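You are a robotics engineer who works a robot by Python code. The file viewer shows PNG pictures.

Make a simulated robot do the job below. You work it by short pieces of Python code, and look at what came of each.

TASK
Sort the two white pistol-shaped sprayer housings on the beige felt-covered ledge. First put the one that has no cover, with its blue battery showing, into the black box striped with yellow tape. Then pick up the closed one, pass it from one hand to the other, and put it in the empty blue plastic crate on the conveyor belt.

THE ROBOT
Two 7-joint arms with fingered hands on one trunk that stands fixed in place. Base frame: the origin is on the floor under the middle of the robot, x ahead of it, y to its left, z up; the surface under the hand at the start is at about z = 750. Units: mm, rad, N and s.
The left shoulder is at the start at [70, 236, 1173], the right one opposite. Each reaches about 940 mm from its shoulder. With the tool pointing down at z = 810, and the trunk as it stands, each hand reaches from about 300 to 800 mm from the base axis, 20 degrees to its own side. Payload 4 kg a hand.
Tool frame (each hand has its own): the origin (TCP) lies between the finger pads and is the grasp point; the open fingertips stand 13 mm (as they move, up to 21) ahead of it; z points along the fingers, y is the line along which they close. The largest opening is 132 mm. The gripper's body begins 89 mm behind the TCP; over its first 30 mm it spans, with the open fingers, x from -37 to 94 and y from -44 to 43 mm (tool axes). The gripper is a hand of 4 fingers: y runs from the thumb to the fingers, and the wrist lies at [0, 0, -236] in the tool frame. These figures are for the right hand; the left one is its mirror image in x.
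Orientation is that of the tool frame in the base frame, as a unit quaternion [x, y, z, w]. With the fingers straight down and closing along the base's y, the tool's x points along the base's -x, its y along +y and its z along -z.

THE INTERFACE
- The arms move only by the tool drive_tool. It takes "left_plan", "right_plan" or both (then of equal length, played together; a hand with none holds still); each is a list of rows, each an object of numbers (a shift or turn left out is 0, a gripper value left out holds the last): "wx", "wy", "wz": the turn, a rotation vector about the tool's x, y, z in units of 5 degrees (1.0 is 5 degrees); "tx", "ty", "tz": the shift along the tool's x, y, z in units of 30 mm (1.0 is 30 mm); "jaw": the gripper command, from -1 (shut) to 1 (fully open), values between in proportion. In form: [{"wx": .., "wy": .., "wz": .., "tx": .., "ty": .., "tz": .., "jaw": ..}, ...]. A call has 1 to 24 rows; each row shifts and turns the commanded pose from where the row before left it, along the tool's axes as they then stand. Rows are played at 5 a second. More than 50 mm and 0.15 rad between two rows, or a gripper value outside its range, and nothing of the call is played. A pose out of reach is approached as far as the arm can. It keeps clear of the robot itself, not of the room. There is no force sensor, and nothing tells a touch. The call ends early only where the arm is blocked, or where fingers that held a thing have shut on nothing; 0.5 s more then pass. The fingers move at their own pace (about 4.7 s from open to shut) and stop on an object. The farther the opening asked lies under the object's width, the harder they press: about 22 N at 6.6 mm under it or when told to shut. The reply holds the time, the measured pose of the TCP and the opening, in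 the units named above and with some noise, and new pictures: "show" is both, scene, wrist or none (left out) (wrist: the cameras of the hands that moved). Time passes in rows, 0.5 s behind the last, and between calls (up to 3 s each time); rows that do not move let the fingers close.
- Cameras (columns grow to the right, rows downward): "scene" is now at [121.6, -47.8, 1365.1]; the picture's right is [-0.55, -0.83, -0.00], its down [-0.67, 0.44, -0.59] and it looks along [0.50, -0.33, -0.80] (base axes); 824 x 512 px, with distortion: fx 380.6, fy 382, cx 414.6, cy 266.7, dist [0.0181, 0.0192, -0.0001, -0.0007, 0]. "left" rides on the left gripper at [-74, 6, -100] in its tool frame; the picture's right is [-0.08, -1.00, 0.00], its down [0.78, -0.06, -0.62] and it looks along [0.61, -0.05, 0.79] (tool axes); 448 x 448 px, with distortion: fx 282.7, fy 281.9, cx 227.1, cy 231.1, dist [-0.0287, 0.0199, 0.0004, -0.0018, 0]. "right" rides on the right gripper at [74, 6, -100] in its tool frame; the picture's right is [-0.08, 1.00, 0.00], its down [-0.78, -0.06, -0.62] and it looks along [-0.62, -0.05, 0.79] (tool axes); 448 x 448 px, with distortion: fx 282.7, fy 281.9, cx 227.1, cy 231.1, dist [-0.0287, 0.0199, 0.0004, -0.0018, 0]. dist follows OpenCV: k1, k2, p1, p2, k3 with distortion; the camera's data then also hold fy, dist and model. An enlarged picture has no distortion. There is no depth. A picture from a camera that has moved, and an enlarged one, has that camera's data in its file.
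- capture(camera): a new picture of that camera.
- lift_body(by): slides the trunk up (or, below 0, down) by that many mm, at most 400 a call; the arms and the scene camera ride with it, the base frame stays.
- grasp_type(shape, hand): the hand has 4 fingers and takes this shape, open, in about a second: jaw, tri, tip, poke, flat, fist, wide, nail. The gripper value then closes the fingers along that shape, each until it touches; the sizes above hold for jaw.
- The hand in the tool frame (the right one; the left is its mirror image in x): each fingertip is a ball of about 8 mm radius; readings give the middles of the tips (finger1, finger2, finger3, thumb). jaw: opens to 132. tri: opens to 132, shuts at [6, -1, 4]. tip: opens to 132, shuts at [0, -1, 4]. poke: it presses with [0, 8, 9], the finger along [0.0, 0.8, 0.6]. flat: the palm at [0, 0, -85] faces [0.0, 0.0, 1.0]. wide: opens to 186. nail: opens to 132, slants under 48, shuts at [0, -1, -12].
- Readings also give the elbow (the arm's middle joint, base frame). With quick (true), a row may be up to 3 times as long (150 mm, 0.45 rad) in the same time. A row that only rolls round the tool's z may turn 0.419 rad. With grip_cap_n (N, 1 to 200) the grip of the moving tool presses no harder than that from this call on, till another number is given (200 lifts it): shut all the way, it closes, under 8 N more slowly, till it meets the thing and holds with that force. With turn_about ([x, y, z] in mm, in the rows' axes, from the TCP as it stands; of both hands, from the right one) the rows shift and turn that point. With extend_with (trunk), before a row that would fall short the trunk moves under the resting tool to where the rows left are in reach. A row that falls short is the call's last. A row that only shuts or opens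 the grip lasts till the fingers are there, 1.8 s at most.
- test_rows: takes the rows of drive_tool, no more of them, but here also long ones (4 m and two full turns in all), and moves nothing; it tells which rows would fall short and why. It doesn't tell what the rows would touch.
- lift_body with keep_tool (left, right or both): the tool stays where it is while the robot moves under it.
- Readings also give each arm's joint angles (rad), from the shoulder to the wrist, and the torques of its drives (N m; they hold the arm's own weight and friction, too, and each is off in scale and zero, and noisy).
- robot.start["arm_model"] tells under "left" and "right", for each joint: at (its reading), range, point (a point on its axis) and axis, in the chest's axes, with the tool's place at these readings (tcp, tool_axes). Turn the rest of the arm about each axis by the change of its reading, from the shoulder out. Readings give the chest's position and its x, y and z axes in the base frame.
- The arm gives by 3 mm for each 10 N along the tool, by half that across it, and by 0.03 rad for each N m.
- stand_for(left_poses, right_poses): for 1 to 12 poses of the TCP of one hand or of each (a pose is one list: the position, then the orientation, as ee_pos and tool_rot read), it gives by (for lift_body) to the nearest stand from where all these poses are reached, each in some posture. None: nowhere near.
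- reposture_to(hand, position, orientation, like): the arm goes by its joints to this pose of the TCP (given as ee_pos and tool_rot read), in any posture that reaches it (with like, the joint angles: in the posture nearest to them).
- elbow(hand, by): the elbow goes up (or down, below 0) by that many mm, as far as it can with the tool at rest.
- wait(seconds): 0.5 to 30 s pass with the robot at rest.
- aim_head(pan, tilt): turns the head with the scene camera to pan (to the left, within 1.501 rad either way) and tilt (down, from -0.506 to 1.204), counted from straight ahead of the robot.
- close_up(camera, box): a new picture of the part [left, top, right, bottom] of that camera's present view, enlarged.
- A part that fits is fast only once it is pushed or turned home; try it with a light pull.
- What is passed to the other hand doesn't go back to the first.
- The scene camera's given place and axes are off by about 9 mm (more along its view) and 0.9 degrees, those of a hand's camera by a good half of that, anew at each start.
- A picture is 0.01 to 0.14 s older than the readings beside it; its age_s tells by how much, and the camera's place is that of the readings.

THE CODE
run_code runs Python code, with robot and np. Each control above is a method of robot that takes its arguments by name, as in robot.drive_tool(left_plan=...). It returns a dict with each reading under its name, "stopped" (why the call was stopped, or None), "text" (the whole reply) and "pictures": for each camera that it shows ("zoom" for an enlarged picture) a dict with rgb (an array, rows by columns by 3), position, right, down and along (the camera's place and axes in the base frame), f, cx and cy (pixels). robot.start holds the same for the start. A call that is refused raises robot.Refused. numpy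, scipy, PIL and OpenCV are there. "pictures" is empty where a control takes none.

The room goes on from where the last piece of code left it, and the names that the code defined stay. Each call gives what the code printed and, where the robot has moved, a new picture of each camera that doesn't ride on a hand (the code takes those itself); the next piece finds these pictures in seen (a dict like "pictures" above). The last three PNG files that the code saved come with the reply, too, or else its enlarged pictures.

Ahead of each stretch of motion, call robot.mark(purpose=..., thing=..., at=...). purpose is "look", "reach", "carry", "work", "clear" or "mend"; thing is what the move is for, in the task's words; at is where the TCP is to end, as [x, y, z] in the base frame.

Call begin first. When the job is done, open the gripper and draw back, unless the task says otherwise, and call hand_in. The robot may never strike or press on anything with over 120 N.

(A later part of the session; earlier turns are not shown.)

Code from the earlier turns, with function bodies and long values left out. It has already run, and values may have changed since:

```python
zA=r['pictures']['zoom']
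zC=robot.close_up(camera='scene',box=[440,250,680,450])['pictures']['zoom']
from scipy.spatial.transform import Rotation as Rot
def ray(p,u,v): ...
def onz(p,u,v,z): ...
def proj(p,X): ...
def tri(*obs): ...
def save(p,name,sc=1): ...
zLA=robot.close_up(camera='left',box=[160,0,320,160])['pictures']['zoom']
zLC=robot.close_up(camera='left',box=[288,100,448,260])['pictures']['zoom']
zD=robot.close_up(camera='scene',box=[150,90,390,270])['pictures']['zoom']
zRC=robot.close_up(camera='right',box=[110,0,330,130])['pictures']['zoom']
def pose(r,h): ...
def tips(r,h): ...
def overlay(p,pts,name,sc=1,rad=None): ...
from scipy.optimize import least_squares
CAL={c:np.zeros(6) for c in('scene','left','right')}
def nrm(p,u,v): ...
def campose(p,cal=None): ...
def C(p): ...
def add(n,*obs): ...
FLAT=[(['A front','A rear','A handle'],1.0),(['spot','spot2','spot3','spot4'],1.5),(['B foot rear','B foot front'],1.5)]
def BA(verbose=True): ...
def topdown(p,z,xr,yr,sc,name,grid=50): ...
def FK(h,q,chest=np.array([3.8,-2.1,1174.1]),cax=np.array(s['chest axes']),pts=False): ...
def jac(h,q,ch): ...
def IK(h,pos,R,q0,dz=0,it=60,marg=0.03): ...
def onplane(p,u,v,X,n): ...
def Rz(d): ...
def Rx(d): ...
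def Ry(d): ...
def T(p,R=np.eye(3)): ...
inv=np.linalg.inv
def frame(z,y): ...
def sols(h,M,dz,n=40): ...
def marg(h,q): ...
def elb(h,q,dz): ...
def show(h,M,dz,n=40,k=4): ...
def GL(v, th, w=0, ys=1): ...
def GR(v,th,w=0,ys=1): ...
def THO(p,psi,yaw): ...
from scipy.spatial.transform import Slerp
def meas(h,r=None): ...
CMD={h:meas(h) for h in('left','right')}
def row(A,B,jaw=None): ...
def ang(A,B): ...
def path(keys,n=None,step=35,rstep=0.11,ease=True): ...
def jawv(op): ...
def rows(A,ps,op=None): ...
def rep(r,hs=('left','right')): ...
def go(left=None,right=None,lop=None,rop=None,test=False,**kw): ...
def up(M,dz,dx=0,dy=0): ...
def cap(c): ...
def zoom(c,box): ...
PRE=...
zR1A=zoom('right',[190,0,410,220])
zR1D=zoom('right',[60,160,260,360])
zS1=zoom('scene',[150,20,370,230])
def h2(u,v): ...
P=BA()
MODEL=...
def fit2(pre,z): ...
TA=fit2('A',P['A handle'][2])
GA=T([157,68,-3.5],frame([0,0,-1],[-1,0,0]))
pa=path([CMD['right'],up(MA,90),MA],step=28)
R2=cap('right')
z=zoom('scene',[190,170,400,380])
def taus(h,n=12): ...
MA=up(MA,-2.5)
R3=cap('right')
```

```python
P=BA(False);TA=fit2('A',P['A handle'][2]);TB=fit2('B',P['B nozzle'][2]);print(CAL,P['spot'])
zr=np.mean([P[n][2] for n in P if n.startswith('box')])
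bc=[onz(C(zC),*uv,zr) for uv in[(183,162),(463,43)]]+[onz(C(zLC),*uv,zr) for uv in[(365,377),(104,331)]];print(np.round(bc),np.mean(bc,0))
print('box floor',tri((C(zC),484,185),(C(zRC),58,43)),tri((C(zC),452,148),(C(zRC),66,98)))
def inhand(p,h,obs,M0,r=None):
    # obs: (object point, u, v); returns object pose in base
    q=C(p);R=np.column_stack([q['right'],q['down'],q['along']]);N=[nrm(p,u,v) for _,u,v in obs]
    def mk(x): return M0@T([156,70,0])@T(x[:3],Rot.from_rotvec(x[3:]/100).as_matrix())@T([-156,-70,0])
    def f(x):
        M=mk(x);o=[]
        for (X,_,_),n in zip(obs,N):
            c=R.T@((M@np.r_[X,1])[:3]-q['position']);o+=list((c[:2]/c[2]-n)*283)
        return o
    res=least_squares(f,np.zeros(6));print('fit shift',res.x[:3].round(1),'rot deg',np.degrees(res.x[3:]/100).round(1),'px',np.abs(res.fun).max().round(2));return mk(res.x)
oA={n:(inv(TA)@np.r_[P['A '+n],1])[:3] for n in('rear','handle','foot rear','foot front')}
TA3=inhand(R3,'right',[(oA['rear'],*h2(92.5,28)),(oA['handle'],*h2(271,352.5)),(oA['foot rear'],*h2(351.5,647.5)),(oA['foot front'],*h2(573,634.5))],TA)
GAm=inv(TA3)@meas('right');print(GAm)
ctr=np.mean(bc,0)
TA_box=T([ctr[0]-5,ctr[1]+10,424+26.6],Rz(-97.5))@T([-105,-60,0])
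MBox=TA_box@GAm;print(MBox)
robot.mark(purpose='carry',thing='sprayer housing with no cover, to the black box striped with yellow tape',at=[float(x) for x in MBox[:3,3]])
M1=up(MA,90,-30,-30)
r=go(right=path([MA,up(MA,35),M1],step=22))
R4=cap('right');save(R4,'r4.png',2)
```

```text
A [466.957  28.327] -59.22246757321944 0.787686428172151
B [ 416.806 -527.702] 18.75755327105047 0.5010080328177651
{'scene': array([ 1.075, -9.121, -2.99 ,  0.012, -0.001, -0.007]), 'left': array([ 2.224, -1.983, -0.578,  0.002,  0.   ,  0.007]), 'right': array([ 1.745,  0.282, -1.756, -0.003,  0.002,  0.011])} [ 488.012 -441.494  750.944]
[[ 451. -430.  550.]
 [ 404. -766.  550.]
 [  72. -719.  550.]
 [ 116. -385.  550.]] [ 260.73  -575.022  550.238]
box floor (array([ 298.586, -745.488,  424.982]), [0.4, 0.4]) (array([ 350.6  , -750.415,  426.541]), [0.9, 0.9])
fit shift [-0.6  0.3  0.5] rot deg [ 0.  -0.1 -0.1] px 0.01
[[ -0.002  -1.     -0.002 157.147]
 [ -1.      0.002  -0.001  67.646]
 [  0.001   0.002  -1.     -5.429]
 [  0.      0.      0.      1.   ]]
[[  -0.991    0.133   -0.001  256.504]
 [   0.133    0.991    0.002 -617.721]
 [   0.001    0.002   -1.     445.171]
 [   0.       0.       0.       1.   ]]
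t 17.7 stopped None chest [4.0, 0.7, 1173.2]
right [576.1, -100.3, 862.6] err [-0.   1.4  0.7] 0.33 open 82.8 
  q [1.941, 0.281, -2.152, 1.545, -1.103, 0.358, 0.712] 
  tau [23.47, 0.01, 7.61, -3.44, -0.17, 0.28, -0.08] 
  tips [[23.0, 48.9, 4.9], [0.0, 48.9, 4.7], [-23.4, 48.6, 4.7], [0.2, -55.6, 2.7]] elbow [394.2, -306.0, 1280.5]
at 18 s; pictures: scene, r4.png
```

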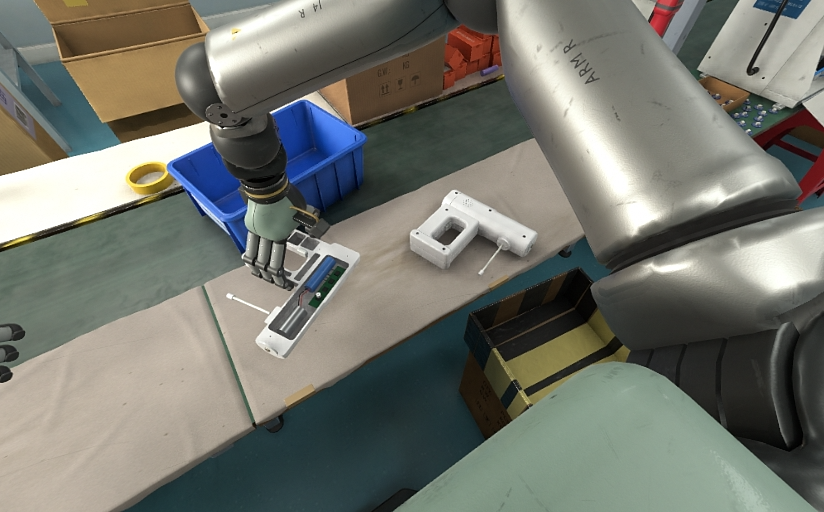

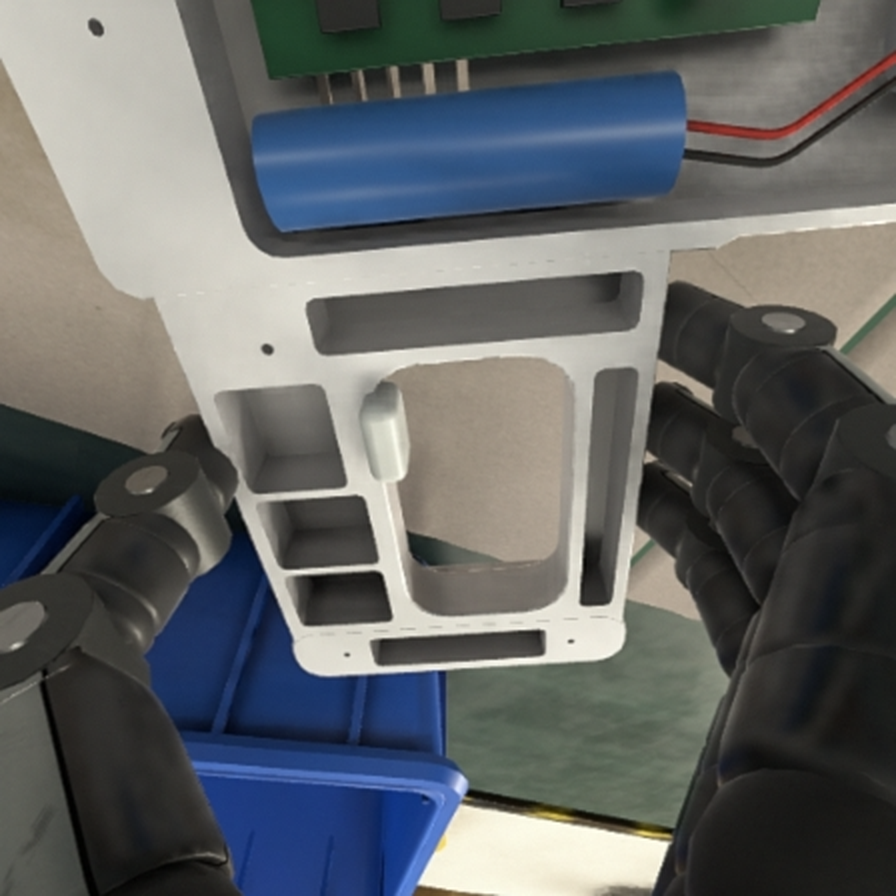

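```python
TA4=inhand(R4,'right',[(oA['rear'],*h2(96,27)),(oA['handle'],*h2(267,349)),(oA['foot rear'],*h2(347,654.5)),(oA['foot front'],*h2(571,641.5))],meas('right')@inv(GAm))
Rm=Slerp([0,1],Rot.from_matrix([M1[:3,:3],MBox[:3,:3]]))
K=[M1,T([390,-380,885],Rm(.55).as_matrix()),T([265,-590,850],Rm(.95).as_matrix()),up(MBox,310)]
pa=path(K,step=42);print(len(pa))
go(right=pa,test=True)
q=np.array(r['right_joint angles'])
for M in pa[::3]+[pa[-1]]+[up(MBox,d) for d in(250,200,140)]:
    q,e=IK('right',M[:3,3],M[:3,:3],q);print(M[:3,3].round(),q.round(2),round(e,1),elb('right',q,0).round())
go(right=path(K,n=18)+[up(MBox,d) for d in(250,200,140)],test=True)
```

```text
fit shift [ 3.8 -1.1  0.5] rot deg [ 2.2 -0.   0.1] px 0.07
19
right hand would fall short: row 11, 12, 13, 14, 15, 16 (row 11: joint 3, 5 at its end (1 is at the shoulder); short by 32.0 mm and 0.035 rad; another posture of the arm reaches the last pose; with extend_with the robot looks for a place from which the rows are in reach)
right fingertips at the last pose, as now bent (base frame): [[240.0, -566.0, 750.0], [263.0, -569.0, 750.0], [286.0, -572.0, 750.0], [249.0, -673.0, 752.0]]
[ 567. -115.  865.] [ 1.95  0.32 -2.16  1.58 -1.1   0.35  0.72] 0.0 [ 391. -319. 1282.]
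[ 504. -205.  879.] [ 2.04  0.63 -2.18  1.91 -1.15  0.26  0.82] 0.0 [ 343. -418. 1294.]
[ 440. -302.  884.] [ 2.18  0.97 -2.27  2.14 -1.24  0.18  0.81] 0.0 [ 261. -507. 1281.]
[ 376. -402.  885.] [ 2.46  1.35 -2.49  2.22 -1.43  0.12  0.65] 0.0 [ 150. -569. 1233.]
[ 304. -517.  873.] [ 0.89  1.83 -0.99  2.15 -1.41  0.09  0.36] 0.1 [  31. -577. 1229.]
[ 263. -595.  845.] [ 0.84  1.97 -1.17  1.98 -1.2   0.13  0.2 ] 0.0 [  -2. -567. 1255.]
[ 257. -618.  755.] [ 0.8   1.86 -1.39  1.83 -0.97  0.06  0.14] 0.0 [  25. -577. 1226.]
[ 257. -618.  755.] [ 0.8   1.86 -1.39  1.83 -0.97  0.06  0.14] 0.0 [  25. -577. 1226.]
[ 257. -618.  695.] [ 0.76  1.75 -1.5   1.74 -0.83  0.02  0.13] 0.1 [  50. -582. 1199.]
[ 257. -618.  645.] [ 0.72  1.65 -1.57  1.64 -0.72  0.01  0.13] 0.0 [  73. -584. 1171.]
[ 257. -618.  585.] [ 0.67  1.51 -1.65  1.49 -0.59  0.02  0.13] 0.1 [ 101. -580. 1132.]
right hand would fall short: row 10, 11, 12, 13, 14, 15, 16, 17, 18, 19, 20, 21 (row 10: joint 3, 5 at its end (1 is at the shoulder); short by 12.0 mm and 0.017 rad; another posture of the arm reaches the last pose; with extend_with the robot looks for a place from which the rows are in reach)
right fingertips at the last pose, as now bent (base frame): [[240.0, -566.0, 580.0], [263.0, -569.0, 580.0], [285.0, -572.0, 580.0], [249.0, -673.0, 581.0]]
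at 18 s; pictures: scene
```

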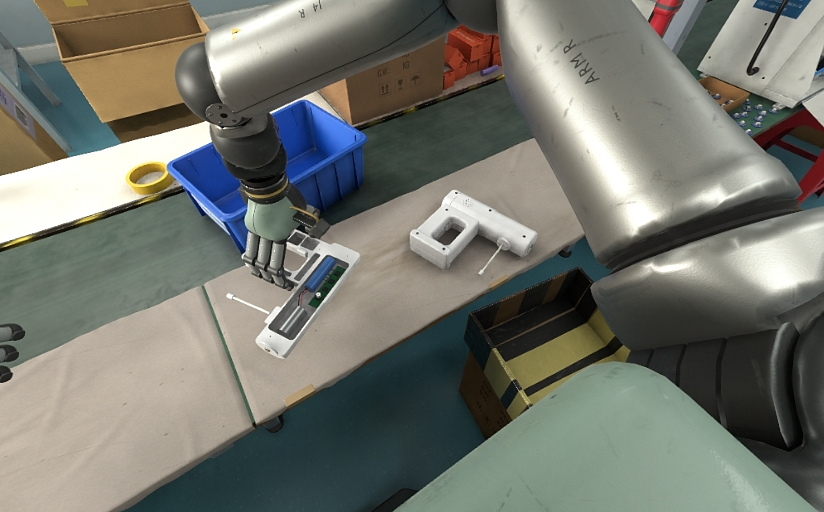

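```python
def tilt(R,deg,d):
    d=np.array([d[0],d[1],0.]);d/=np.linalg.norm(d);ax=np.cross([0,0,-1],d);return Rot.from_rotvec(ax*np.radians(deg)).as_matrix()@R
cands={}
for tl_ in(0,10,18):
    K=[M1,T([420,-260,855],tilt(Rm(.4).as_matrix(),tl_,(1,-.3))),T([295,-440,800],tilt(Rm(.8).as_matrix(),tl_,(1,-1))),up(MBox,275)]
    pa=path(K,step=40);cands[tl_]=pa;print(tl_,len(pa));go(right=pa+[up(MBox,d) for d in(200,140)],test=True)
    q=np.array(r['right_joint angles'])
    for i,M in enumerate(pa):
        q,e=IK('right',M[:3,3],M[:3,:3],q)
        if i%3==0:print('  ',M[:3,3].round(),q.round(2),round(e,1),elb('right',q,0).round())
```

```text
0 19
every row is in reach
right fingertips at the last pose, as now bent (base frame): [[240.0, -566.0, 580.0], [263.0, -569.0, 580.0], [286.0, -572.0, 580.0], [249.0, -673.0, 582.0]]
   [ 565. -112.  862.] [ 1.94  0.32 -2.15  1.59 -1.1   0.34  0.73] 0.0 [ 392. -318. 1281.]
   [ 488. -184.  860.] [ 2.    0.6  -2.17  1.96 -1.12  0.2   0.9 ] 0.0 [ 352. -409. 1285.]
   [ 415. -266.  854.] [ 2.09  0.91 -2.25  2.23 -1.18  0.09  0.97] 0.0 [ 283. -494. 1273.]
   [ 344. -353.  833.] [ 2.2   1.31 -2.4   2.36 -1.31 -0.04  0.86] 0.1 [ 174. -565. 1221.]
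   [ 294. -444.  798.] [ 1.75  1.71 -1.97  2.28 -1.42 -0.16  0.57] 0.0 [  53. -583. 1159.]
   [ 266. -542.  757.] [ 1.71  1.87 -2.03  2.02 -1.3  -0.17  0.22] 0.0 [  -2. -575. 1150.]
   [ 257. -618.  720.] [ 1.69  1.85 -2.11  1.74 -1.16 -0.1   0.01] 0.0 [   3. -576. 1150.]
10 19
every row is in reach
right fingertips at the last pose, as now bent (base frame): [[240.0, -566.0, 580.0], [263.0, -569.0, 580.0], [286.0, -572.0, 580.0], [249.0, -673.0, 582.0]]
   [ 565. -112.  862.] [ 1.94  0.32 -2.15  1.6  -1.1   0.33  0.74] 0.0 [ 392. -319. 1281.]
   [ 488. -184.  860.] [ 2.02  0.6  -2.17  2.04 -1.12  0.09  0.97] 0.0 [ 349. -411. 1288.]
   [ 415. -266.  854.] [ 2.11  0.91 -2.28  2.36 -1.17 -0.13  1.09] 0.0 [ 280. -494. 1276.]
   [ 344. -353.  833.] [ 1.84  1.37 -2.    2.48 -1.44 -0.27  0.97] 1.7 [ 169. -569. 1188.]
   [ 294. -444.  798.] [ 1.85  1.76 -2.09  2.41 -1.42 -0.38  0.65] 0.0 [  39. -582. 1149.]
   [ 266. -542.  757.] [ 1.84  1.93 -2.11  2.08 -1.32 -0.28  0.21] 0.0 [ -20. -569. 1133.]
   [ 257. -618.  720.] [ 1.84  1.88 -2.2   1.73 -1.21 -0.14 -0.01] 0.0 [  -2. -574. 1136.]
18 19
right hand would fall short: row 9, 10, 11, 12, 13 (row 9: joint 4, 5 at its end (1 is at the shoulder); short by 38.0 mm and 0.052 rad; another posture of the arm reaches the last pose; with extend_with the robot looks for a place from which the rows are in reach)
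right fingertips at the last pose, as now bent (base frame): [[240.0, -566.0, 580.0], [263.0, -569.0, 580.0], [286.0, -572.0, 580.0], [249.0, -673.0, 582.0]]
   [ 565. -112.  862.] [ 1.94  0.32 -2.15  1.61 -1.1   0.32  0.74] 0.0 [ 391. -320. 1282.]
   [ 488. -184.  860.] [ 2.03  0.6  -2.18  2.1  -1.11 -0.01  1.02] 0.0 [ 348. -411. 1291.]
   [ 415. -266.  854.] [ 2.11  0.88 -2.3   2.46 -1.18 -0.32  1.2 ] 0.0 [ 288. -487. 1279.]
   [ 344. -353.  833.] [ 1.76  1.33 -1.98  2.48 -1.44 -0.42  1.02] 23.3 [ 182. -566. 1183.]
   [ 294. -444.  798.] [ 1.98  1.78 -2.26  2.48 -1.44 -0.58  0.71] 2.6 [  33. -580. 1136.]
   [ 266. -542.  757.] [ 2.    2.01 -2.2   2.11 -1.38 -0.38  0.19] 0.1 [ -37. -560. 1105.]
   [ 257. -618.  720.] [ 2.02  1.92 -2.29  1.72 -1.3  -0.19 -0.04] 0.0 [  -9. -569. 1113.]
at 18 s; pictures: scene
```

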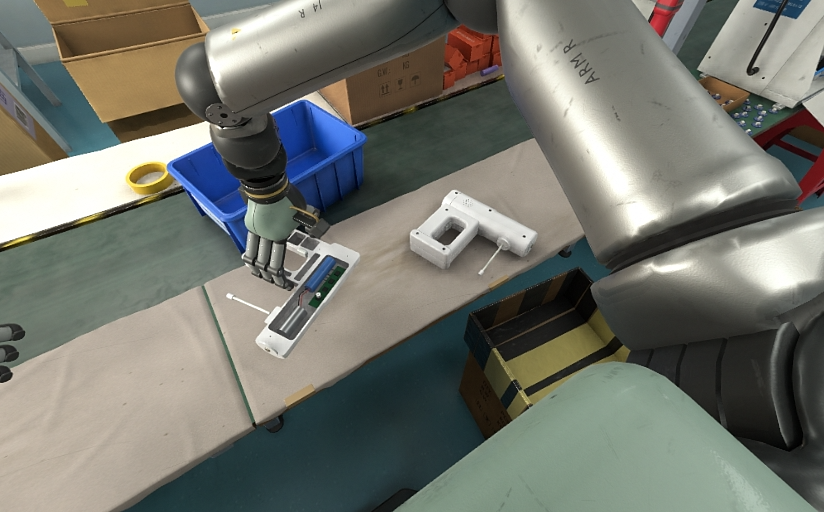

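```python
r=go(right=cands[0])
R5=cap('right');save(R5,'r5.png',2)
```

```text
t 22.4 stopped None chest [2.4, -2.3, 1173.5]
right [258.2, -617.9, 720.0] err [ 1.7 -0.2 -0.2] 0.42 open 82.9 
  q [1.48, 1.82, -1.969, 1.758, -1.093, -0.065, 0.045] 
  tau [3.88, 1.46, 7.85, 0.31, -0.29, 0.08, 0.01] 
  tips [[23.0, 48.9, 4.9], [0.0, 48.9, 4.7], [-23.4, 48.6, 4.7], [0.2, -55.6, 2.7]] elbow [11.3, -579.5, 1167.2]
at 22 s; pictures: scene, r5.png
```

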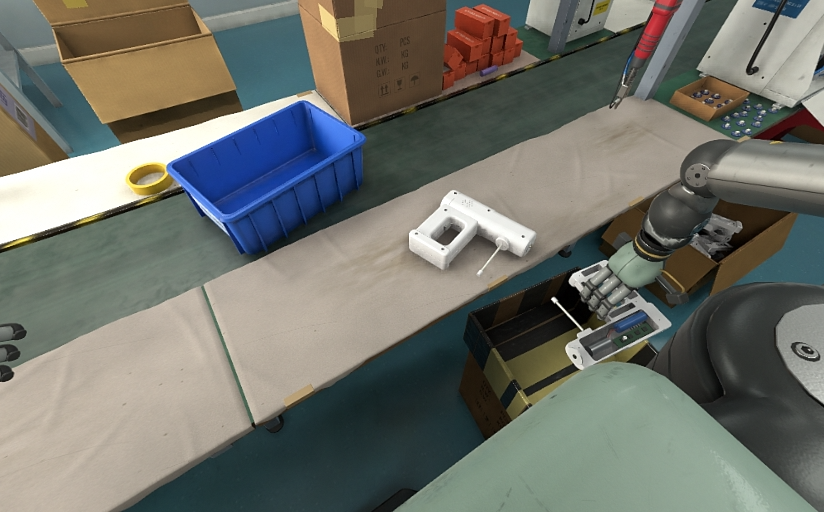

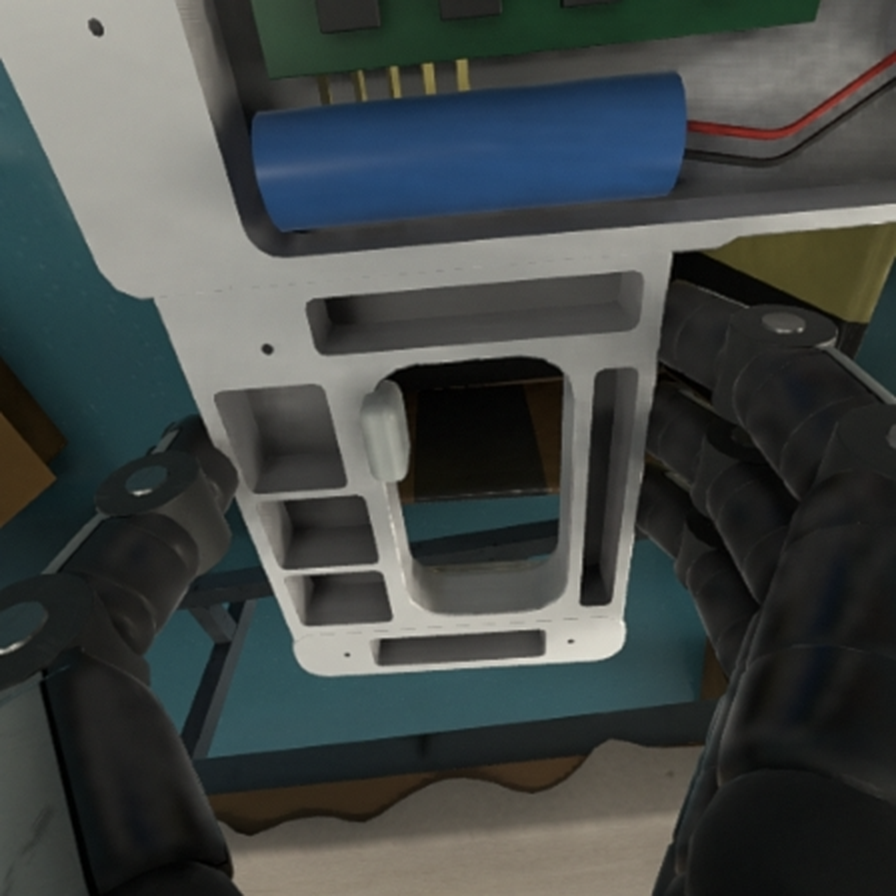

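```python
def onvert(p,u,v,xy):
    o,d=ray(C(p),u,v);t=(np.array(xy)-o[:2])@d[:2]/(d[:2]@d[:2]);X=o+t*d;return X.round(1)
print(onvert(zC,167,231,bc[0][:2]),onvert(zC,484,185,P['box Rs'][:2]+[0,6]),onvert(zC,553,266,P['box R2'][:2]+[0,6]))
print(tri((C(zC),222,207),(C(zRC),297,152)), onz(C(zRC),304,57,425),onz(C(zRC),300,107,425),onz(C(zRC),368,70,550), onz(C(R5),*h2(480,496),550))
r=robot.lift_body(by=-140)
for h in CMD: CMD[h]=up(CMD[h],-140)
rep(r)
R6=cap('right');save(R6,'r6.png',2);zC2=zoom('scene',[440,220,720,450]);save(zC2,'z.png',1.5);L2=cap('left');save(L2,'l2.png',2)
```

```text
[ 450.9 -429.8  402.6] [ 298.6 -747.2  422.9] [ 193.8 -731.1  426.4]
(array([ 427.854, -476.942,  448.306]), [1.8, 1.8]) [ 336.414 -464.078  425.   ] [ 385.265 -469.628  425.   ] [ 347.321 -413.154  550.   ] [ 423.334 -633.365  550.   ]
t 24.6 stopped None chest [2.1, -0.6, 1031.3]
left [517.5, 201.7, 903.3] err [-2.5  1.7  3.3] 0.08 open 116.4 
  q [2.012, 1.272, -1.787, 2.039, -0.915, 0.494, -0.216] 
  tau [11.7, -5.78, 10.01, -0.81, 1.63, 0.19, -0.14] 
  tips [[-22.8, 65.5, 5.9], [0.7, 65.6, 6.5], [23.0, 65.7, 6.1], [-0.8, -68.6, 3.3]] elbow [193.5, 558.3, 1083.0]
right [257.8, -618.1, 581.4] err [ 1.3 -0.4  1.2] 0.34 open 82.4 
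  q [1.501, 1.829, -1.974, 1.763, -1.107, -0.068, 0.042] 
  tau [3.0, 1.17, 7.81, -0.45, -0.1, 0.23, -0.01] 
  tips [[23.0, 48.9, 4.9], [0.0, 48.9, 4.7], [-23.4, 48.6, 4.7], [0.2, -55.6, 2.7]] elbow [9.3, -578.7, 1024.2]
at 25 s; pictures: scene, r6.png, z.png, l2.png
```

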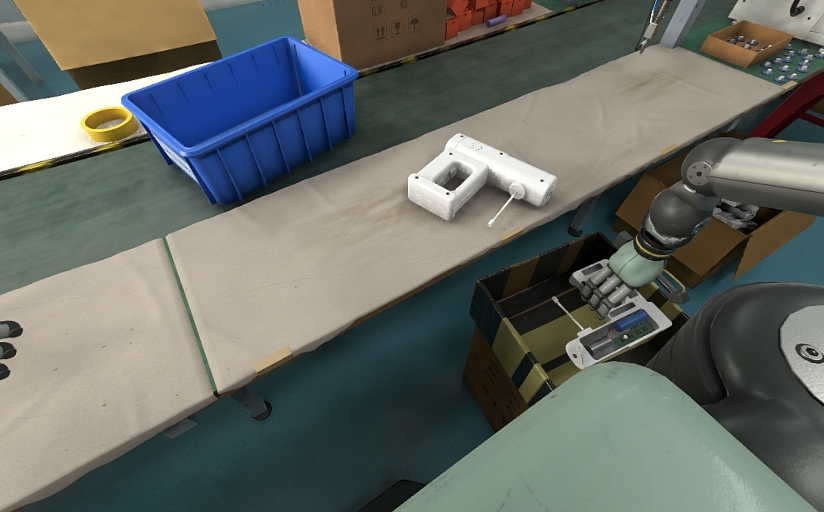

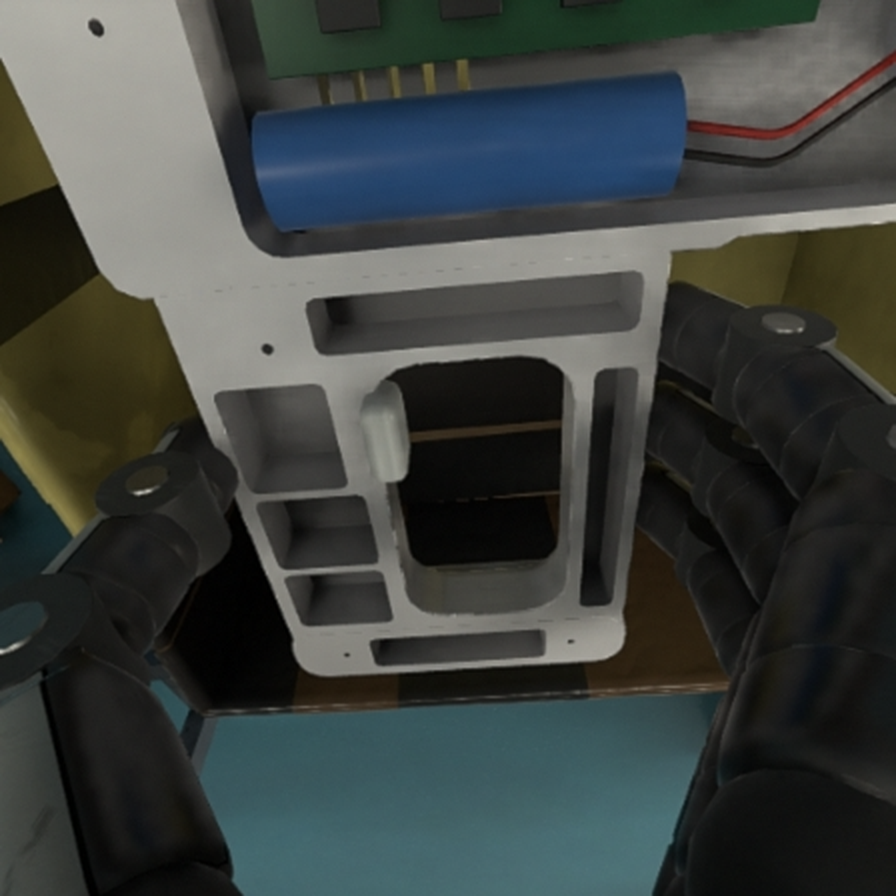

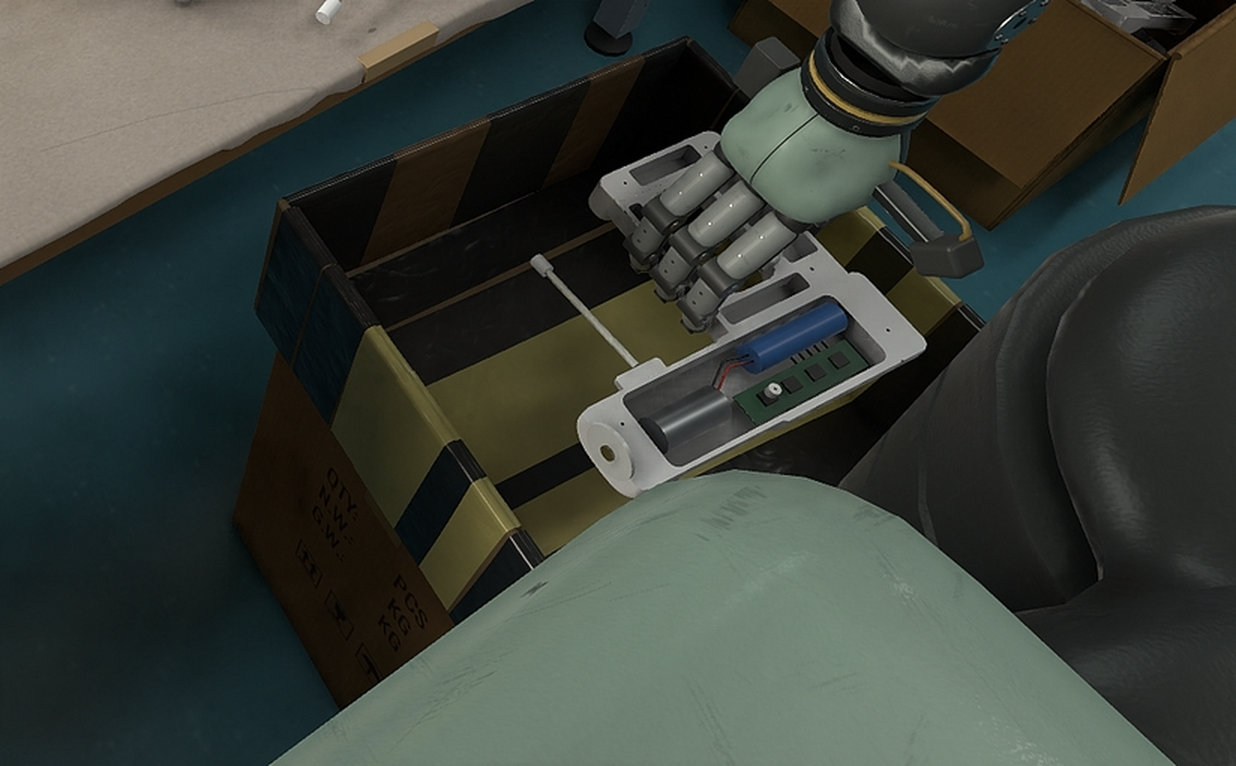

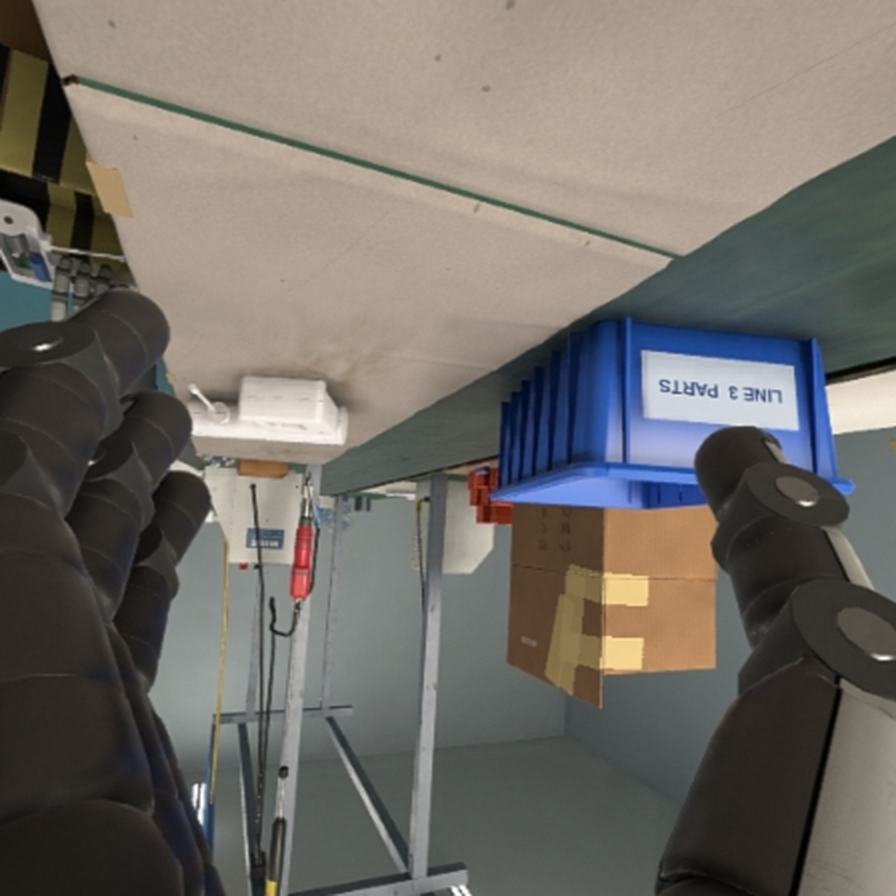

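```python
nb=Rz(-7.7)[:,0]
for z in(405,415,420,425,435):
    print(z,'line',[round(onz(p,u,v,z)@nb,1) for p,u,v in[(R6,*h2(420,435)),(R6,*h2(555,425)),(zRC,100,99.5),(zRC,280,106),(zC,270,237),(zC,440,154),(zC2,400/1.5,324/1.5),(zC2,600/1.5,231/1.5)]],
     'far',[round(onz(p,u,v,z)@nb,1) for p,u,v in[(R6,*h2(520,495)),(zC,242,196),(zC2,400/1.5,251/1.5),(zC2,540/1.5,191/1.5)]], 'rim',round(bc[0]@nb,1),round(bc[1]@nb,1),round(onz(R6,*h2(480,699),550)@nb,1))
    print('   stripe',[round(onz(p,u,v,z)@nb,1) for p,u,v in[(zC,533,243),(zC,330,353),(zLC,383,217),(zLC,195,181)]],[round(onz(p,u,v,z)@nb,1) for p,u,v in[(zC,553,266),(zC,335,370),(zLC,369,234),(zLC,190,195)]])
    print('   cal line',[round(onz(C(p),u,v,z)@nb,1) for p,u,v in[(R6,*h2(420,435)),(R6,*h2(555,425)),(zRC,100,99.5),(zRC,280,106),(zC,270,237),(zC,440,154),(zC2,400/1.5,324/1.5),(zC2,600/1.5,231/1.5)]],
     'far',[round(onz(C(p),u,v,z)@nb,1) for p,u,v in[(R6,*h2(520,495)),(zC,242,196),(zC2,400/1.5,251/1.5),(zC2,540/1.5,191/1.5)]],'rim',round(onz(C(R6),*h2(480,699),550)@nb,1))
    print('   cal stripe',[round(onz(C(p),u,v,z)@nb,1) for p,u,v in[(zC,533,243),(zC,330,353),(zLC,383,217),(zLC,195,181)]],[round(onz(C(p),u,v,z)@nb,1) for p,u,v in[(zC,553,266),(zC,335,370),(zLC,369,234),(zLC,190,195)]])
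```

```text
405 line [np.float64(456.4), np.float64(455.0), np.float64(450.2), np.float64(444.6), np.float64(428.4), np.float64(430.2), np.float64(430.5), np.float64(431.2)] far [np.float64(508.3), np.float64(482.4), np.float64(482.6), np.float64(481.2)] rim 504.5 503.0 497.6
   stripe [np.float64(301.6), np.float64(298.4), np.float64(311.5), np.float64(305.9)] [np.float64(272.6), np.float64(282.5), np.float64(286.8), np.float64(287.9)]
   cal line [np.float64(457.8), np.float64(457.5), np.float64(450.3), np.float64(446.6), np.float64(449.9), np.float64(454.0), np.float64(451.4), np.float64(454.0)] far [np.float64(511.2), np.float64(504.9), np.float64(505.1), np.float64(505.0)] rim 501.6
   cal stripe [np.float64(323.1), np.float64(317.6), np.float64(312.1), np.float64(308.2)] [np.float64(293.6), np.float64(301.4), np.float64(287.4), np.float64(290.1)]
415 line [np.float64(449.4), np.float64(448.1), np.float64(449.3), np.float64(443.8), np.float64(425.2), np.float64(427.1), np.float64(426.7), np.float64(427.5)] far [np.float64(499.5), np.float64(478.7), np.float64(478.3), np.float64(476.8)] rim 504.5 503.0 497.6
   stripe [np.float64(299.8), np.float64(296.6), np.float64(314.9), np.float64(309.4)] [np.float64(271.1), np.float64(280.9), np.float64(290.4), np.float64(291.5)]
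   cal line [np.float64(450.8), np.float64(450.6), np.float64(449.4), np.float64(445.7), np.float64(446.6), np.float64(450.6), np.float64(447.5), np.float64(450.1)] far [np.float64(502.3), np.float64(501.1), np.float64(500.6), np.float64(500.5)] rim 501.6
   cal stripe [np.float64(321.1), np.float64(315.7), np.float64(315.5), np.float64(311.6)] [np.float64(291.9), np.float64(299.6), np.float64(291.0), np.float64(293.8)]
420 line [np.float64(446.0), np.float64(444.7), np.float64(448.9), np.float64(443.4), np.float64(423.7), np.float64(425.5), np.float64(424.9), np.float64(425.6)] far [np.float64(495.1), np.float64(476.9), np.float64(476.1), np.float64(474.7)] rim 504.5 503.0 497.6
   stripe [np.float64(298.9), np.float64(295.7), np.float64(316.6), np.float64(311.1)] [np.float64(270.4), np.float64(280.1), np.float64(292.3), np.float64(293.4)]
   cal line [np.float64(447.4), np.float64(447.1), np.float64(448.9), np.float64(445.3), np.float64(445.0), np.float64(449.0), np.float64(445.6), np.float64(448.2)] far [np.float64(497.9), np.float64(499.2), np.float64(498.3), np.float64(498.2)] rim 501.6
   cal stripe [np.float64(320.1), np.float64(314.7), np.float64(317.2), np.float64(313.4)] [np.float64(291.1), np.float64(298.8), np.float64(292.9), np.float64(295.6)]
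425 line [np.float64(442.5), np.float64(441.2), np.float64(448.4), np.float64(443.0), np.float64(422.1), np.float64(423.9), np.float64(423.0), np.float64(423.7)] far [np.float64(490.7), np.float64(475.0), np.float64(473.9), np.float64(472.5)] rim 504.5 503.0 497.6
   stripe [np.float64(298.0), np.float64(294.8), np.float64(318.3), np.float64(312.8)] [np.float64(269.6), np.float64(279.3), np.float64(294.1), np.float64(295.2)]
   cal line [np.float64(443.9), np.float64(443.6), np.float64(448.5), np.float64(444.8), np.float64(443.3), np.float64(447.3), np.float64(443.6), np.float64(446.2)] far [np.float64(493.4), np.float64(497.2), np.float64(496.1), np.float64(496.0)] rim 501.6
   cal stripe [np.float64(319.1), np.float64(313.8), np.float64(318.9), np.float64(315.1)] [np.float64(290.2), np.float64(297.9), np.float64(294.7), np.float64(297.4)]
435 line [np.float64(435.5), np.float64(434.3), np.float64(447.5), np.float64(442.1), np.float64(419.0), np.float64(420.8), np.float64(419.3), np.float64(420.0)] far [np.float64(481.8), np.float64(471.3), np.float64(469.6), np.float64(468.2)] rim 504.5 503.0 497.6
   stripe [np.float64(296.2), np.float64(293.1), np.float64(321.6), np.float64(316.3)] [np.float64(268.1), np.float64(277.6), np.float64(297.8), np.float64(298.8)]
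   cal line [np.float64(436.9), np.float64(436.6), np.float64(447.6), np.float64(444.0), np.float64(440.0), np.float64(444.0), np.float64(439.8), np.float64(442.3)] far [np.float64(484.5), np.float64(493.4), np.float64(491.5), np.float64(491.4)] rim 501.6
   cal stripe [np.float64(317.1), np.float64(311.8), np.float64(322.3), np.float64(318.5)] [np.float64(288.6), np.float64(296.1), np.float64(298.4), np.float64(301.1)]
at 25 s; pictures: none, as the robot has not moved
```

```python
MBox[2,3]=441.5
pa=path([CMD['right'],up(MBox,5)],step=24)+[MBox]
r=go(right=pa)
R7=cap('right');save(R7,'r7.png',2);z=zoom('scene',[440,220,720,450]);save(z,'z.png',1.5)
```

```text
t 26.9 stopped None chest [2.5, -0.5, 1031.3]
right [256.9, -617.7, 442.6] err [0.4 0.  1.1] 0.42 open 82.3 
  q [1.244, 1.494, -2.274, 1.501, -0.546, 0.037, 0.166] 
  tau [7.31, 6.92, 4.42, -0.77, -0.2, 0.1, -0.06] 
  tips [[23.0, 48.9, 4.9], [0.0, 48.9, 4.7], [-23.4, 48.6, 4.7], [0.0, -55.0, 2.7]] elbow [112.4, -576.4, 996.6]
at 27 s; pictures: scene, r7.png, z.png
```

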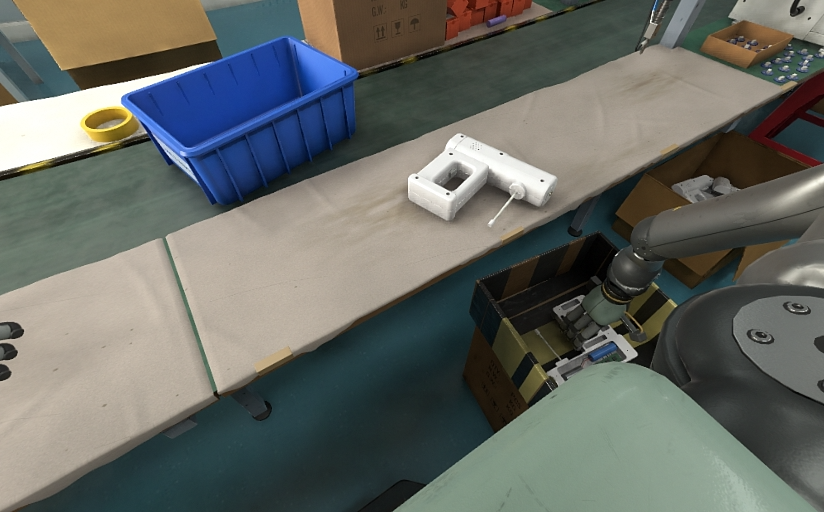

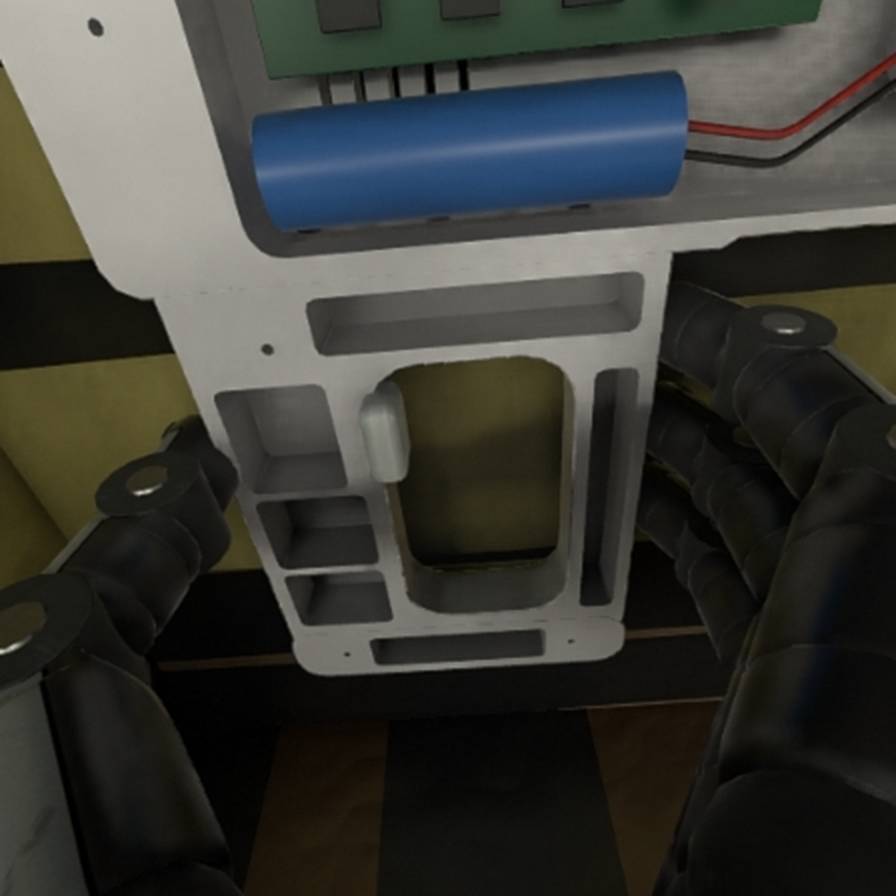

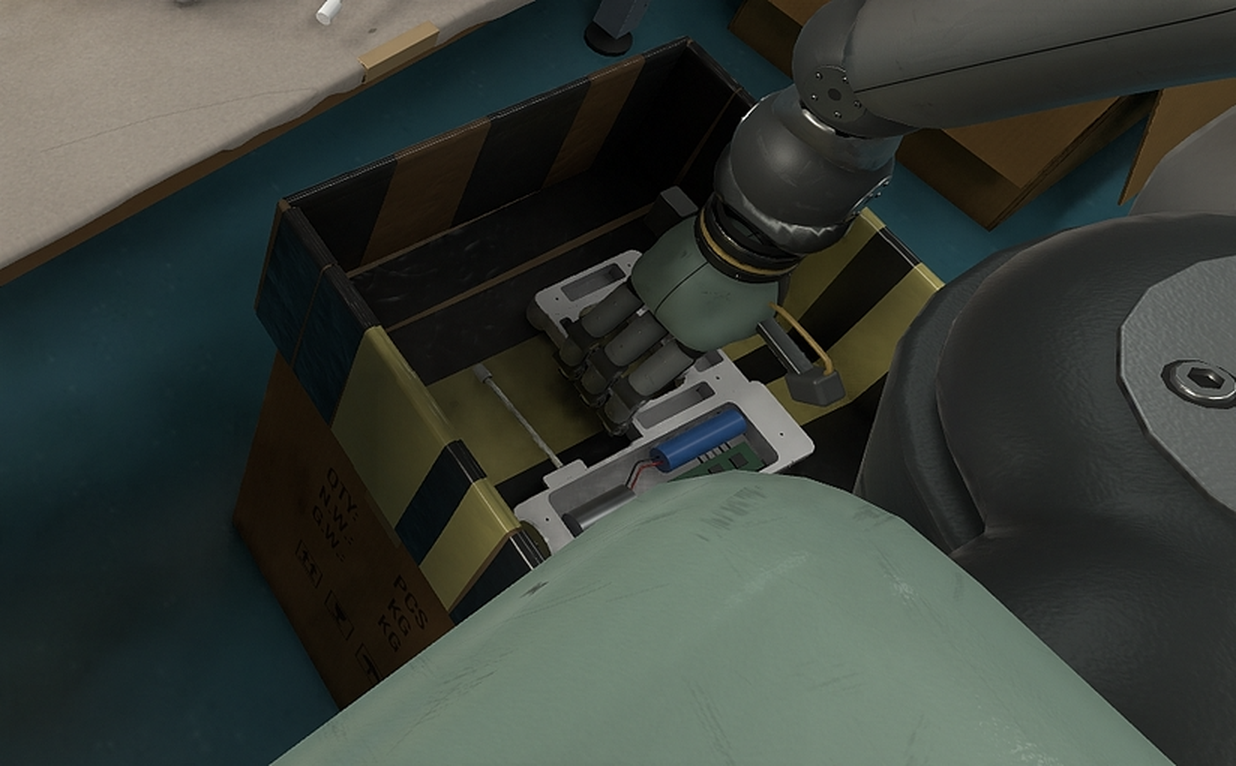

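```python
for z in(415,418,421,424): print(z,[round(float(onz(C(R7),*h2(u,v),z)@nb),1) for u,v in[(60,262),(860,286),(60,363),(230,571),(220,663),(670,632),(680,705)]],[round(float(onz(C(R6),*h2(u,v),z)@nb),1) for u,v in[(420,435),(520,495)]])
def GL(v,th,w=0.5):
    t=np.radians(th);return T([157.5,v,w],frame([0,-np.sin(t),-np.cos(t)],[-1,0,0]))@T([0,1.5,-5])
def GR(v,th,w=0):
    t=np.radians(th);return T([157.5,v,w],frame([0,-np.sin(t),np.cos(t)],[1,0,0]))@T([0,1.5,-5])
far=np.array([P[n] for n in('cr4','cr5','cr6','cr7','cr1')]);d=far[-1]-far[0];cy_=np.degrees(np.arctan2(d[0],-d[1]))
cc=np.mean([P[n] for n in('cr2','cr3','cr8','cr9')],0);print('crate',cc,cy_,np.mean([P[n][2] for n in('rb1','rb2','rb3')]))
CR=T([cc[0],cc[1],752],Rz(cy_))
for n in P:
    if n[:2] in('cr','rb'): print(n,(inv(CR)@np.r_[P[n],1])[:3].round(1),end='; ')
def TC(sh=30,ds=0): return CR@T([59.5+ds,105+sh,26.7],np.column_stack([[0,-1,0],[-1,0,0],[0,0,-1]]))
def follow(h,ps,q,dz=-142,every=4):
    for i,M in enumerate(ps):
        q,e=IK(h,M[:3,3],M[:3,:3],q,dz,marg=0.0)
        if i%every==0 or i==len(ps)-1 or e>1:print('  ',i,M[:3,3].round(),q.round(2),round(e,1),elb(h,q,dz).round())
    return q
H=THO([590,-130,940],10,0);HR=H@GR(42,33);HL=H@GL(97,41)
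RDY=up(HR@T([0,0,-140]),60,-40,-200)
print();print(HR,RDY)
Rm=Slerp([0,1],Rot.from_matrix([MBox[:3,:3],RDY[:3,:3]]));print(ang(MBox,RDY))
K=[MBox,up(MBox,170),T([300,-590,840],Rm(.35).as_matrix()),RDY]
pr=path(K,step=42,rstep=.13);print(len(pr))
q=follow('right',pr,np.array(r['right_joint angles']))
MC=TC()@GR(42,33)
q=follow('right',path([RDY,HR]),q)
q=follow('right',path([HR,up(MC,140),MC]),q,every=3)
```

```text
415 [299.4, 319.8, 323.8, 404.0, 456.9, 452.9, 508.0] [450.8, 502.3]
418 [298.5, 318.5, 322.4, 400.7, 452.5, 448.5, 502.3] [448.7, 499.6]
421 [297.7, 317.2, 321.0, 397.5, 448.0, 444.1, 496.6] [446.7, 497.0]
424 [296.9, 315.9, 319.6, 394.2, 443.5, 439.7, 490.9] [444.6, 494.3]
crate [ 864.698 -170.021  868.047] 14.640835821945606 747.8656896791966
cr1 [ 103.9 -130.1  115.8]; cr2 [ -81.8 -163.5  115.9]; cr3 [  77.7 -164.6  116.1]; cr4 [103.9 129.2 115.9]; cr5 [104.1  77.9 116. ]; cr6 [103.5  26.6 116. ]; cr7 [102.9 -25.1 116.1]; cr8 [ 81.2 163.4 116.2]; cr9 [-77.1 164.8 116. ]; rb1 [-108.1  130.7   -4. ]; rb2 [-108.7   78.9   -4.1]; rb3 [-108.5   26.6   -4.3]; rb4 [-108.8  -25.5   -4.2]; rb5 [-109.5  -77.2   -4.1]; 
[[   0.826    0.174    0.536  610.49 ]
 [  -0.545    0.       0.839 -134.193]
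 [   0.146   -0.985    0.095  940.567]
 [   0.       0.       0.       1.   ]] [[   0.826    0.174    0.536  495.399]
 [  -0.545    0.       0.839 -451.607]
 [   0.146   -0.985    0.095  987.326]
 [   0.       0.       0.       1.   ]]
2.948494424463095
29
   0 [ 257. -618.  460.] [ 1.28  1.54 -2.25  1.54 -0.61  0.02  0.14] 0.0 [  97. -582. 1004.]
   4 [ 257. -618.  613.] [ 1.5   1.87 -1.87  1.8  -1.21 -0.06  0.05] 0.0 [  -4. -576. 1028.]
   8 [ 271. -609.  744.] [ 1.6   2.23 -1.56  2.14 -1.23 -0.06 -0.32] 0.0 [-119. -528. 1027.]
   12 [ 299. -590.  839.] [ 1.74  2.43 -1.44  2.24 -1.1   0.13 -0.72] 0.0 [-170. -485.  995.]
   16 [ 335. -566.  897.] [ 1.89  2.5  -1.5   2.2  -0.92  0.36 -1.13] 0.0 [-176. -469.  952.]
   20 [ 382. -533.  946.] [ 2.03  2.4  -1.64  2.09 -0.75  0.6  -1.48] 0.0 [-141. -492.  926.]
   24 [ 441. -491.  978.] [ 2.15  2.17 -1.88  1.9  -0.56  0.87 -1.79] 0.0 [ -68. -538.  930.]
   28 [ 495. -452.  987.] [ 2.31  1.89 -2.21  1.68 -0.3   1.12 -1.99] 0.0 [  20. -573.  961.]
   0 [ 500. -439.  986.] [ 2.32  1.89 -2.24  1.71 -0.28  1.09 -1.98] 0.0 [  21. -573.  960.]
   4 [ 542. -323.  968.] [ 2.42  1.74 -2.57  1.92  0.07  0.77 -1.87] 0.0 [  62. -580.  983.]
   8 [ 586. -201.  950.] [ 2.06  1.29 -2.55  1.98  0.59  0.4  -1.76] 0.0 [ 182. -564. 1063.]
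   11 [ 610. -134.  941.] [ 1.93  1.08 -2.49  1.96  0.7   0.22 -1.75] 0.0 [ 248. -532. 1073.]
   0 [ 623. -137.  941.] [ 1.96  1.06 -2.48  1.92  0.66  0.24 -1.73] 0.0 [ 253. -529. 1080.]
   3 [ 706. -153.  940.] [ 2.06  0.89 -2.49  1.63  0.45  0.37 -1.68] 0.0 [ 289. -492. 1120.]
   6 [ 781. -168.  938.] [ 2.09  0.66 -2.53  1.3   0.29  0.53 -1.69] 0.0 [ 331. -434. 1151.]
   9 [ 837. -180.  935.] [ 2.06  0.44 -2.57  0.99  0.1   0.68 -1.8 ] 0.0 [ 367. -368. 1159.]
   12 [ 873. -187.  930.] [ 1.99  0.23 -2.57  0.68 -0.22  0.81 -2.06] 0.0 [ 394. -299. 1147.]
   15 [ 885. -190.  923.] [ 1.84 -0.02 -2.57  0.24 -0.68  0.88 -2.51] 2.7 [ 412. -213. 1098.]
   18 [ 885. -190.  834.] [ 1.74  0.04 -2.39  0.32 -0.71  0.66 -2.61] 0.0 [ 417. -226. 1067.]
   20 [ 885. -190.  783.] [ 1.66  0.04 -2.35  0.32 -0.67  0.59 -2.62] 0.0 [ 419. -228. 1041.]
at 27 s; pictures: none, as the robot has not moved
```

```python
CR=T([cc[0],cc[1],751.5],Rz(14.2))
def crate_path(G,sh=30):
    MC=TC(sh)@G
    def t(dz,deg):
        ax=CR[:3,1];c=CR[:3,3]+[0,0,27];return T([0,0,dz])@T(c,Rot.from_rotvec(-ax*np.radians(deg)).as_matrix())@T(-c)@MC
    return [t(150,8),t(100,4),t(40,0),MC]
for th in(31,33,35):
    G=GR(42,th);HR=H@G
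    print(th);go(right=path(K,n=12,ease=False)+path([RDY,HR],n=3,ease=False)+path([HR,crate_path(G)[0]],n=5,ease=False)+crate_path(G)[1:],test=True)
# the grey block on the back of the hand, in tool axes
def toolpic(p,M):
    q=C(p);Mi=inv(M);q.update(position=(Mi@np.r_[q['position'],1])[:3],**{k:Mi[:3,:3]@q[k] for k in('right','down','along')});return q
a=toolpic(zS1,PRE);b=toolpic(zC2,T([257.8,-618.1,581.4],MBox[:3,:3]))
for uv in[(755,42),(773,37),(735,80),(800,62)]: print(tri((a,508/2,188/2),(b,uv[0]/1.5,uv[1]/1.5)))
```

```text
31
every row is in reach
right fingertips at the last pose, as now bent (base frame): [[920.0, -232.0, 790.0], [901.0, -236.0, 778.0], [882.0, -241.0, 766.0], [874.0, -136.0, 780.0]]
33
every row is in reach
right fingertips at the last pose, as now bent (base frame): [[919.0, -232.0, 791.0], [900.0, -237.0, 778.0], [882.0, -241.0, 766.0], [874.0, -136.0, 780.0]]
35
every row is in reach
right fingertips at the last pose, as now bent (base frame): [[919.0, -232.0, 791.0], [901.0, -236.0, 778.0], [882.0, -241.0, 765.0], [874.0, -136.0, 780.0]]
(array([ -55.73 ,    6.95 , -135.475]), [0.7, 0.7])
(array([ -51.059,    6.726, -140.338]), [4.9, 4.9])
(array([ -38.854,   26.894, -138.783]), [8.6, 8.6])
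(array([ -24.413,   24.169, -154.397]), [6.4, 6.4])
at 27 s; pictures: scene
```

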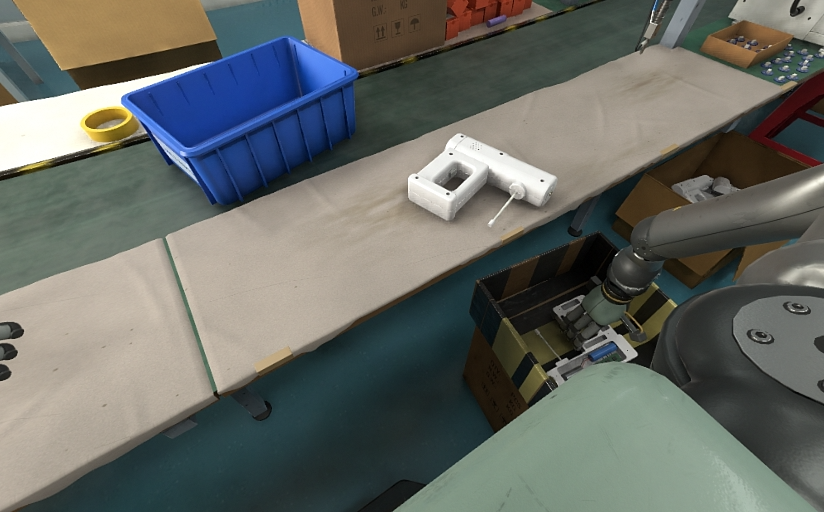

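```python
M2=up(MBox,170)
robot.mark(purpose='clear',thing='sprayer housing with no cover',at=[float(x) for x in M2[:3,3]])
pa=[MBox]+path([MBox,M2],step=34)
pl_=rows(MBox,pa,112);pl_[0]={'jaw':jawv(112)}
r=robot.drive_tool(right_plan=pl_);CMD['right']=M2;rep(r,['right'])
R8=cap('right');save(R8,'r8.png',2);z=zoom('scene',[440,220,720,450]);save(z,'z.png',1.5)
```

```text
t 30.1 stopped None chest [2.1, -0.4, 1031.2]
right [257.5, -616.3, 611.0] err [ 1.   1.4 -0.5] 0.19 open 111.3 
  q [1.407, 1.861, -1.806, 1.808, -1.176, -0.044, 0.068] 
  tau [2.76, 2.36, 7.74, -0.44, -0.16, 0.22, -0.02] 
  tips [[22.9, 63.0, 6.1], [0.4, 64.0, 5.1], [-22.7, 63.6, 4.2], [-0.1, -64.4, 3.1]] elbow [0.4, -575.2, 1035.1]
at 30 s; pictures: scene, r8.png, z.png
```

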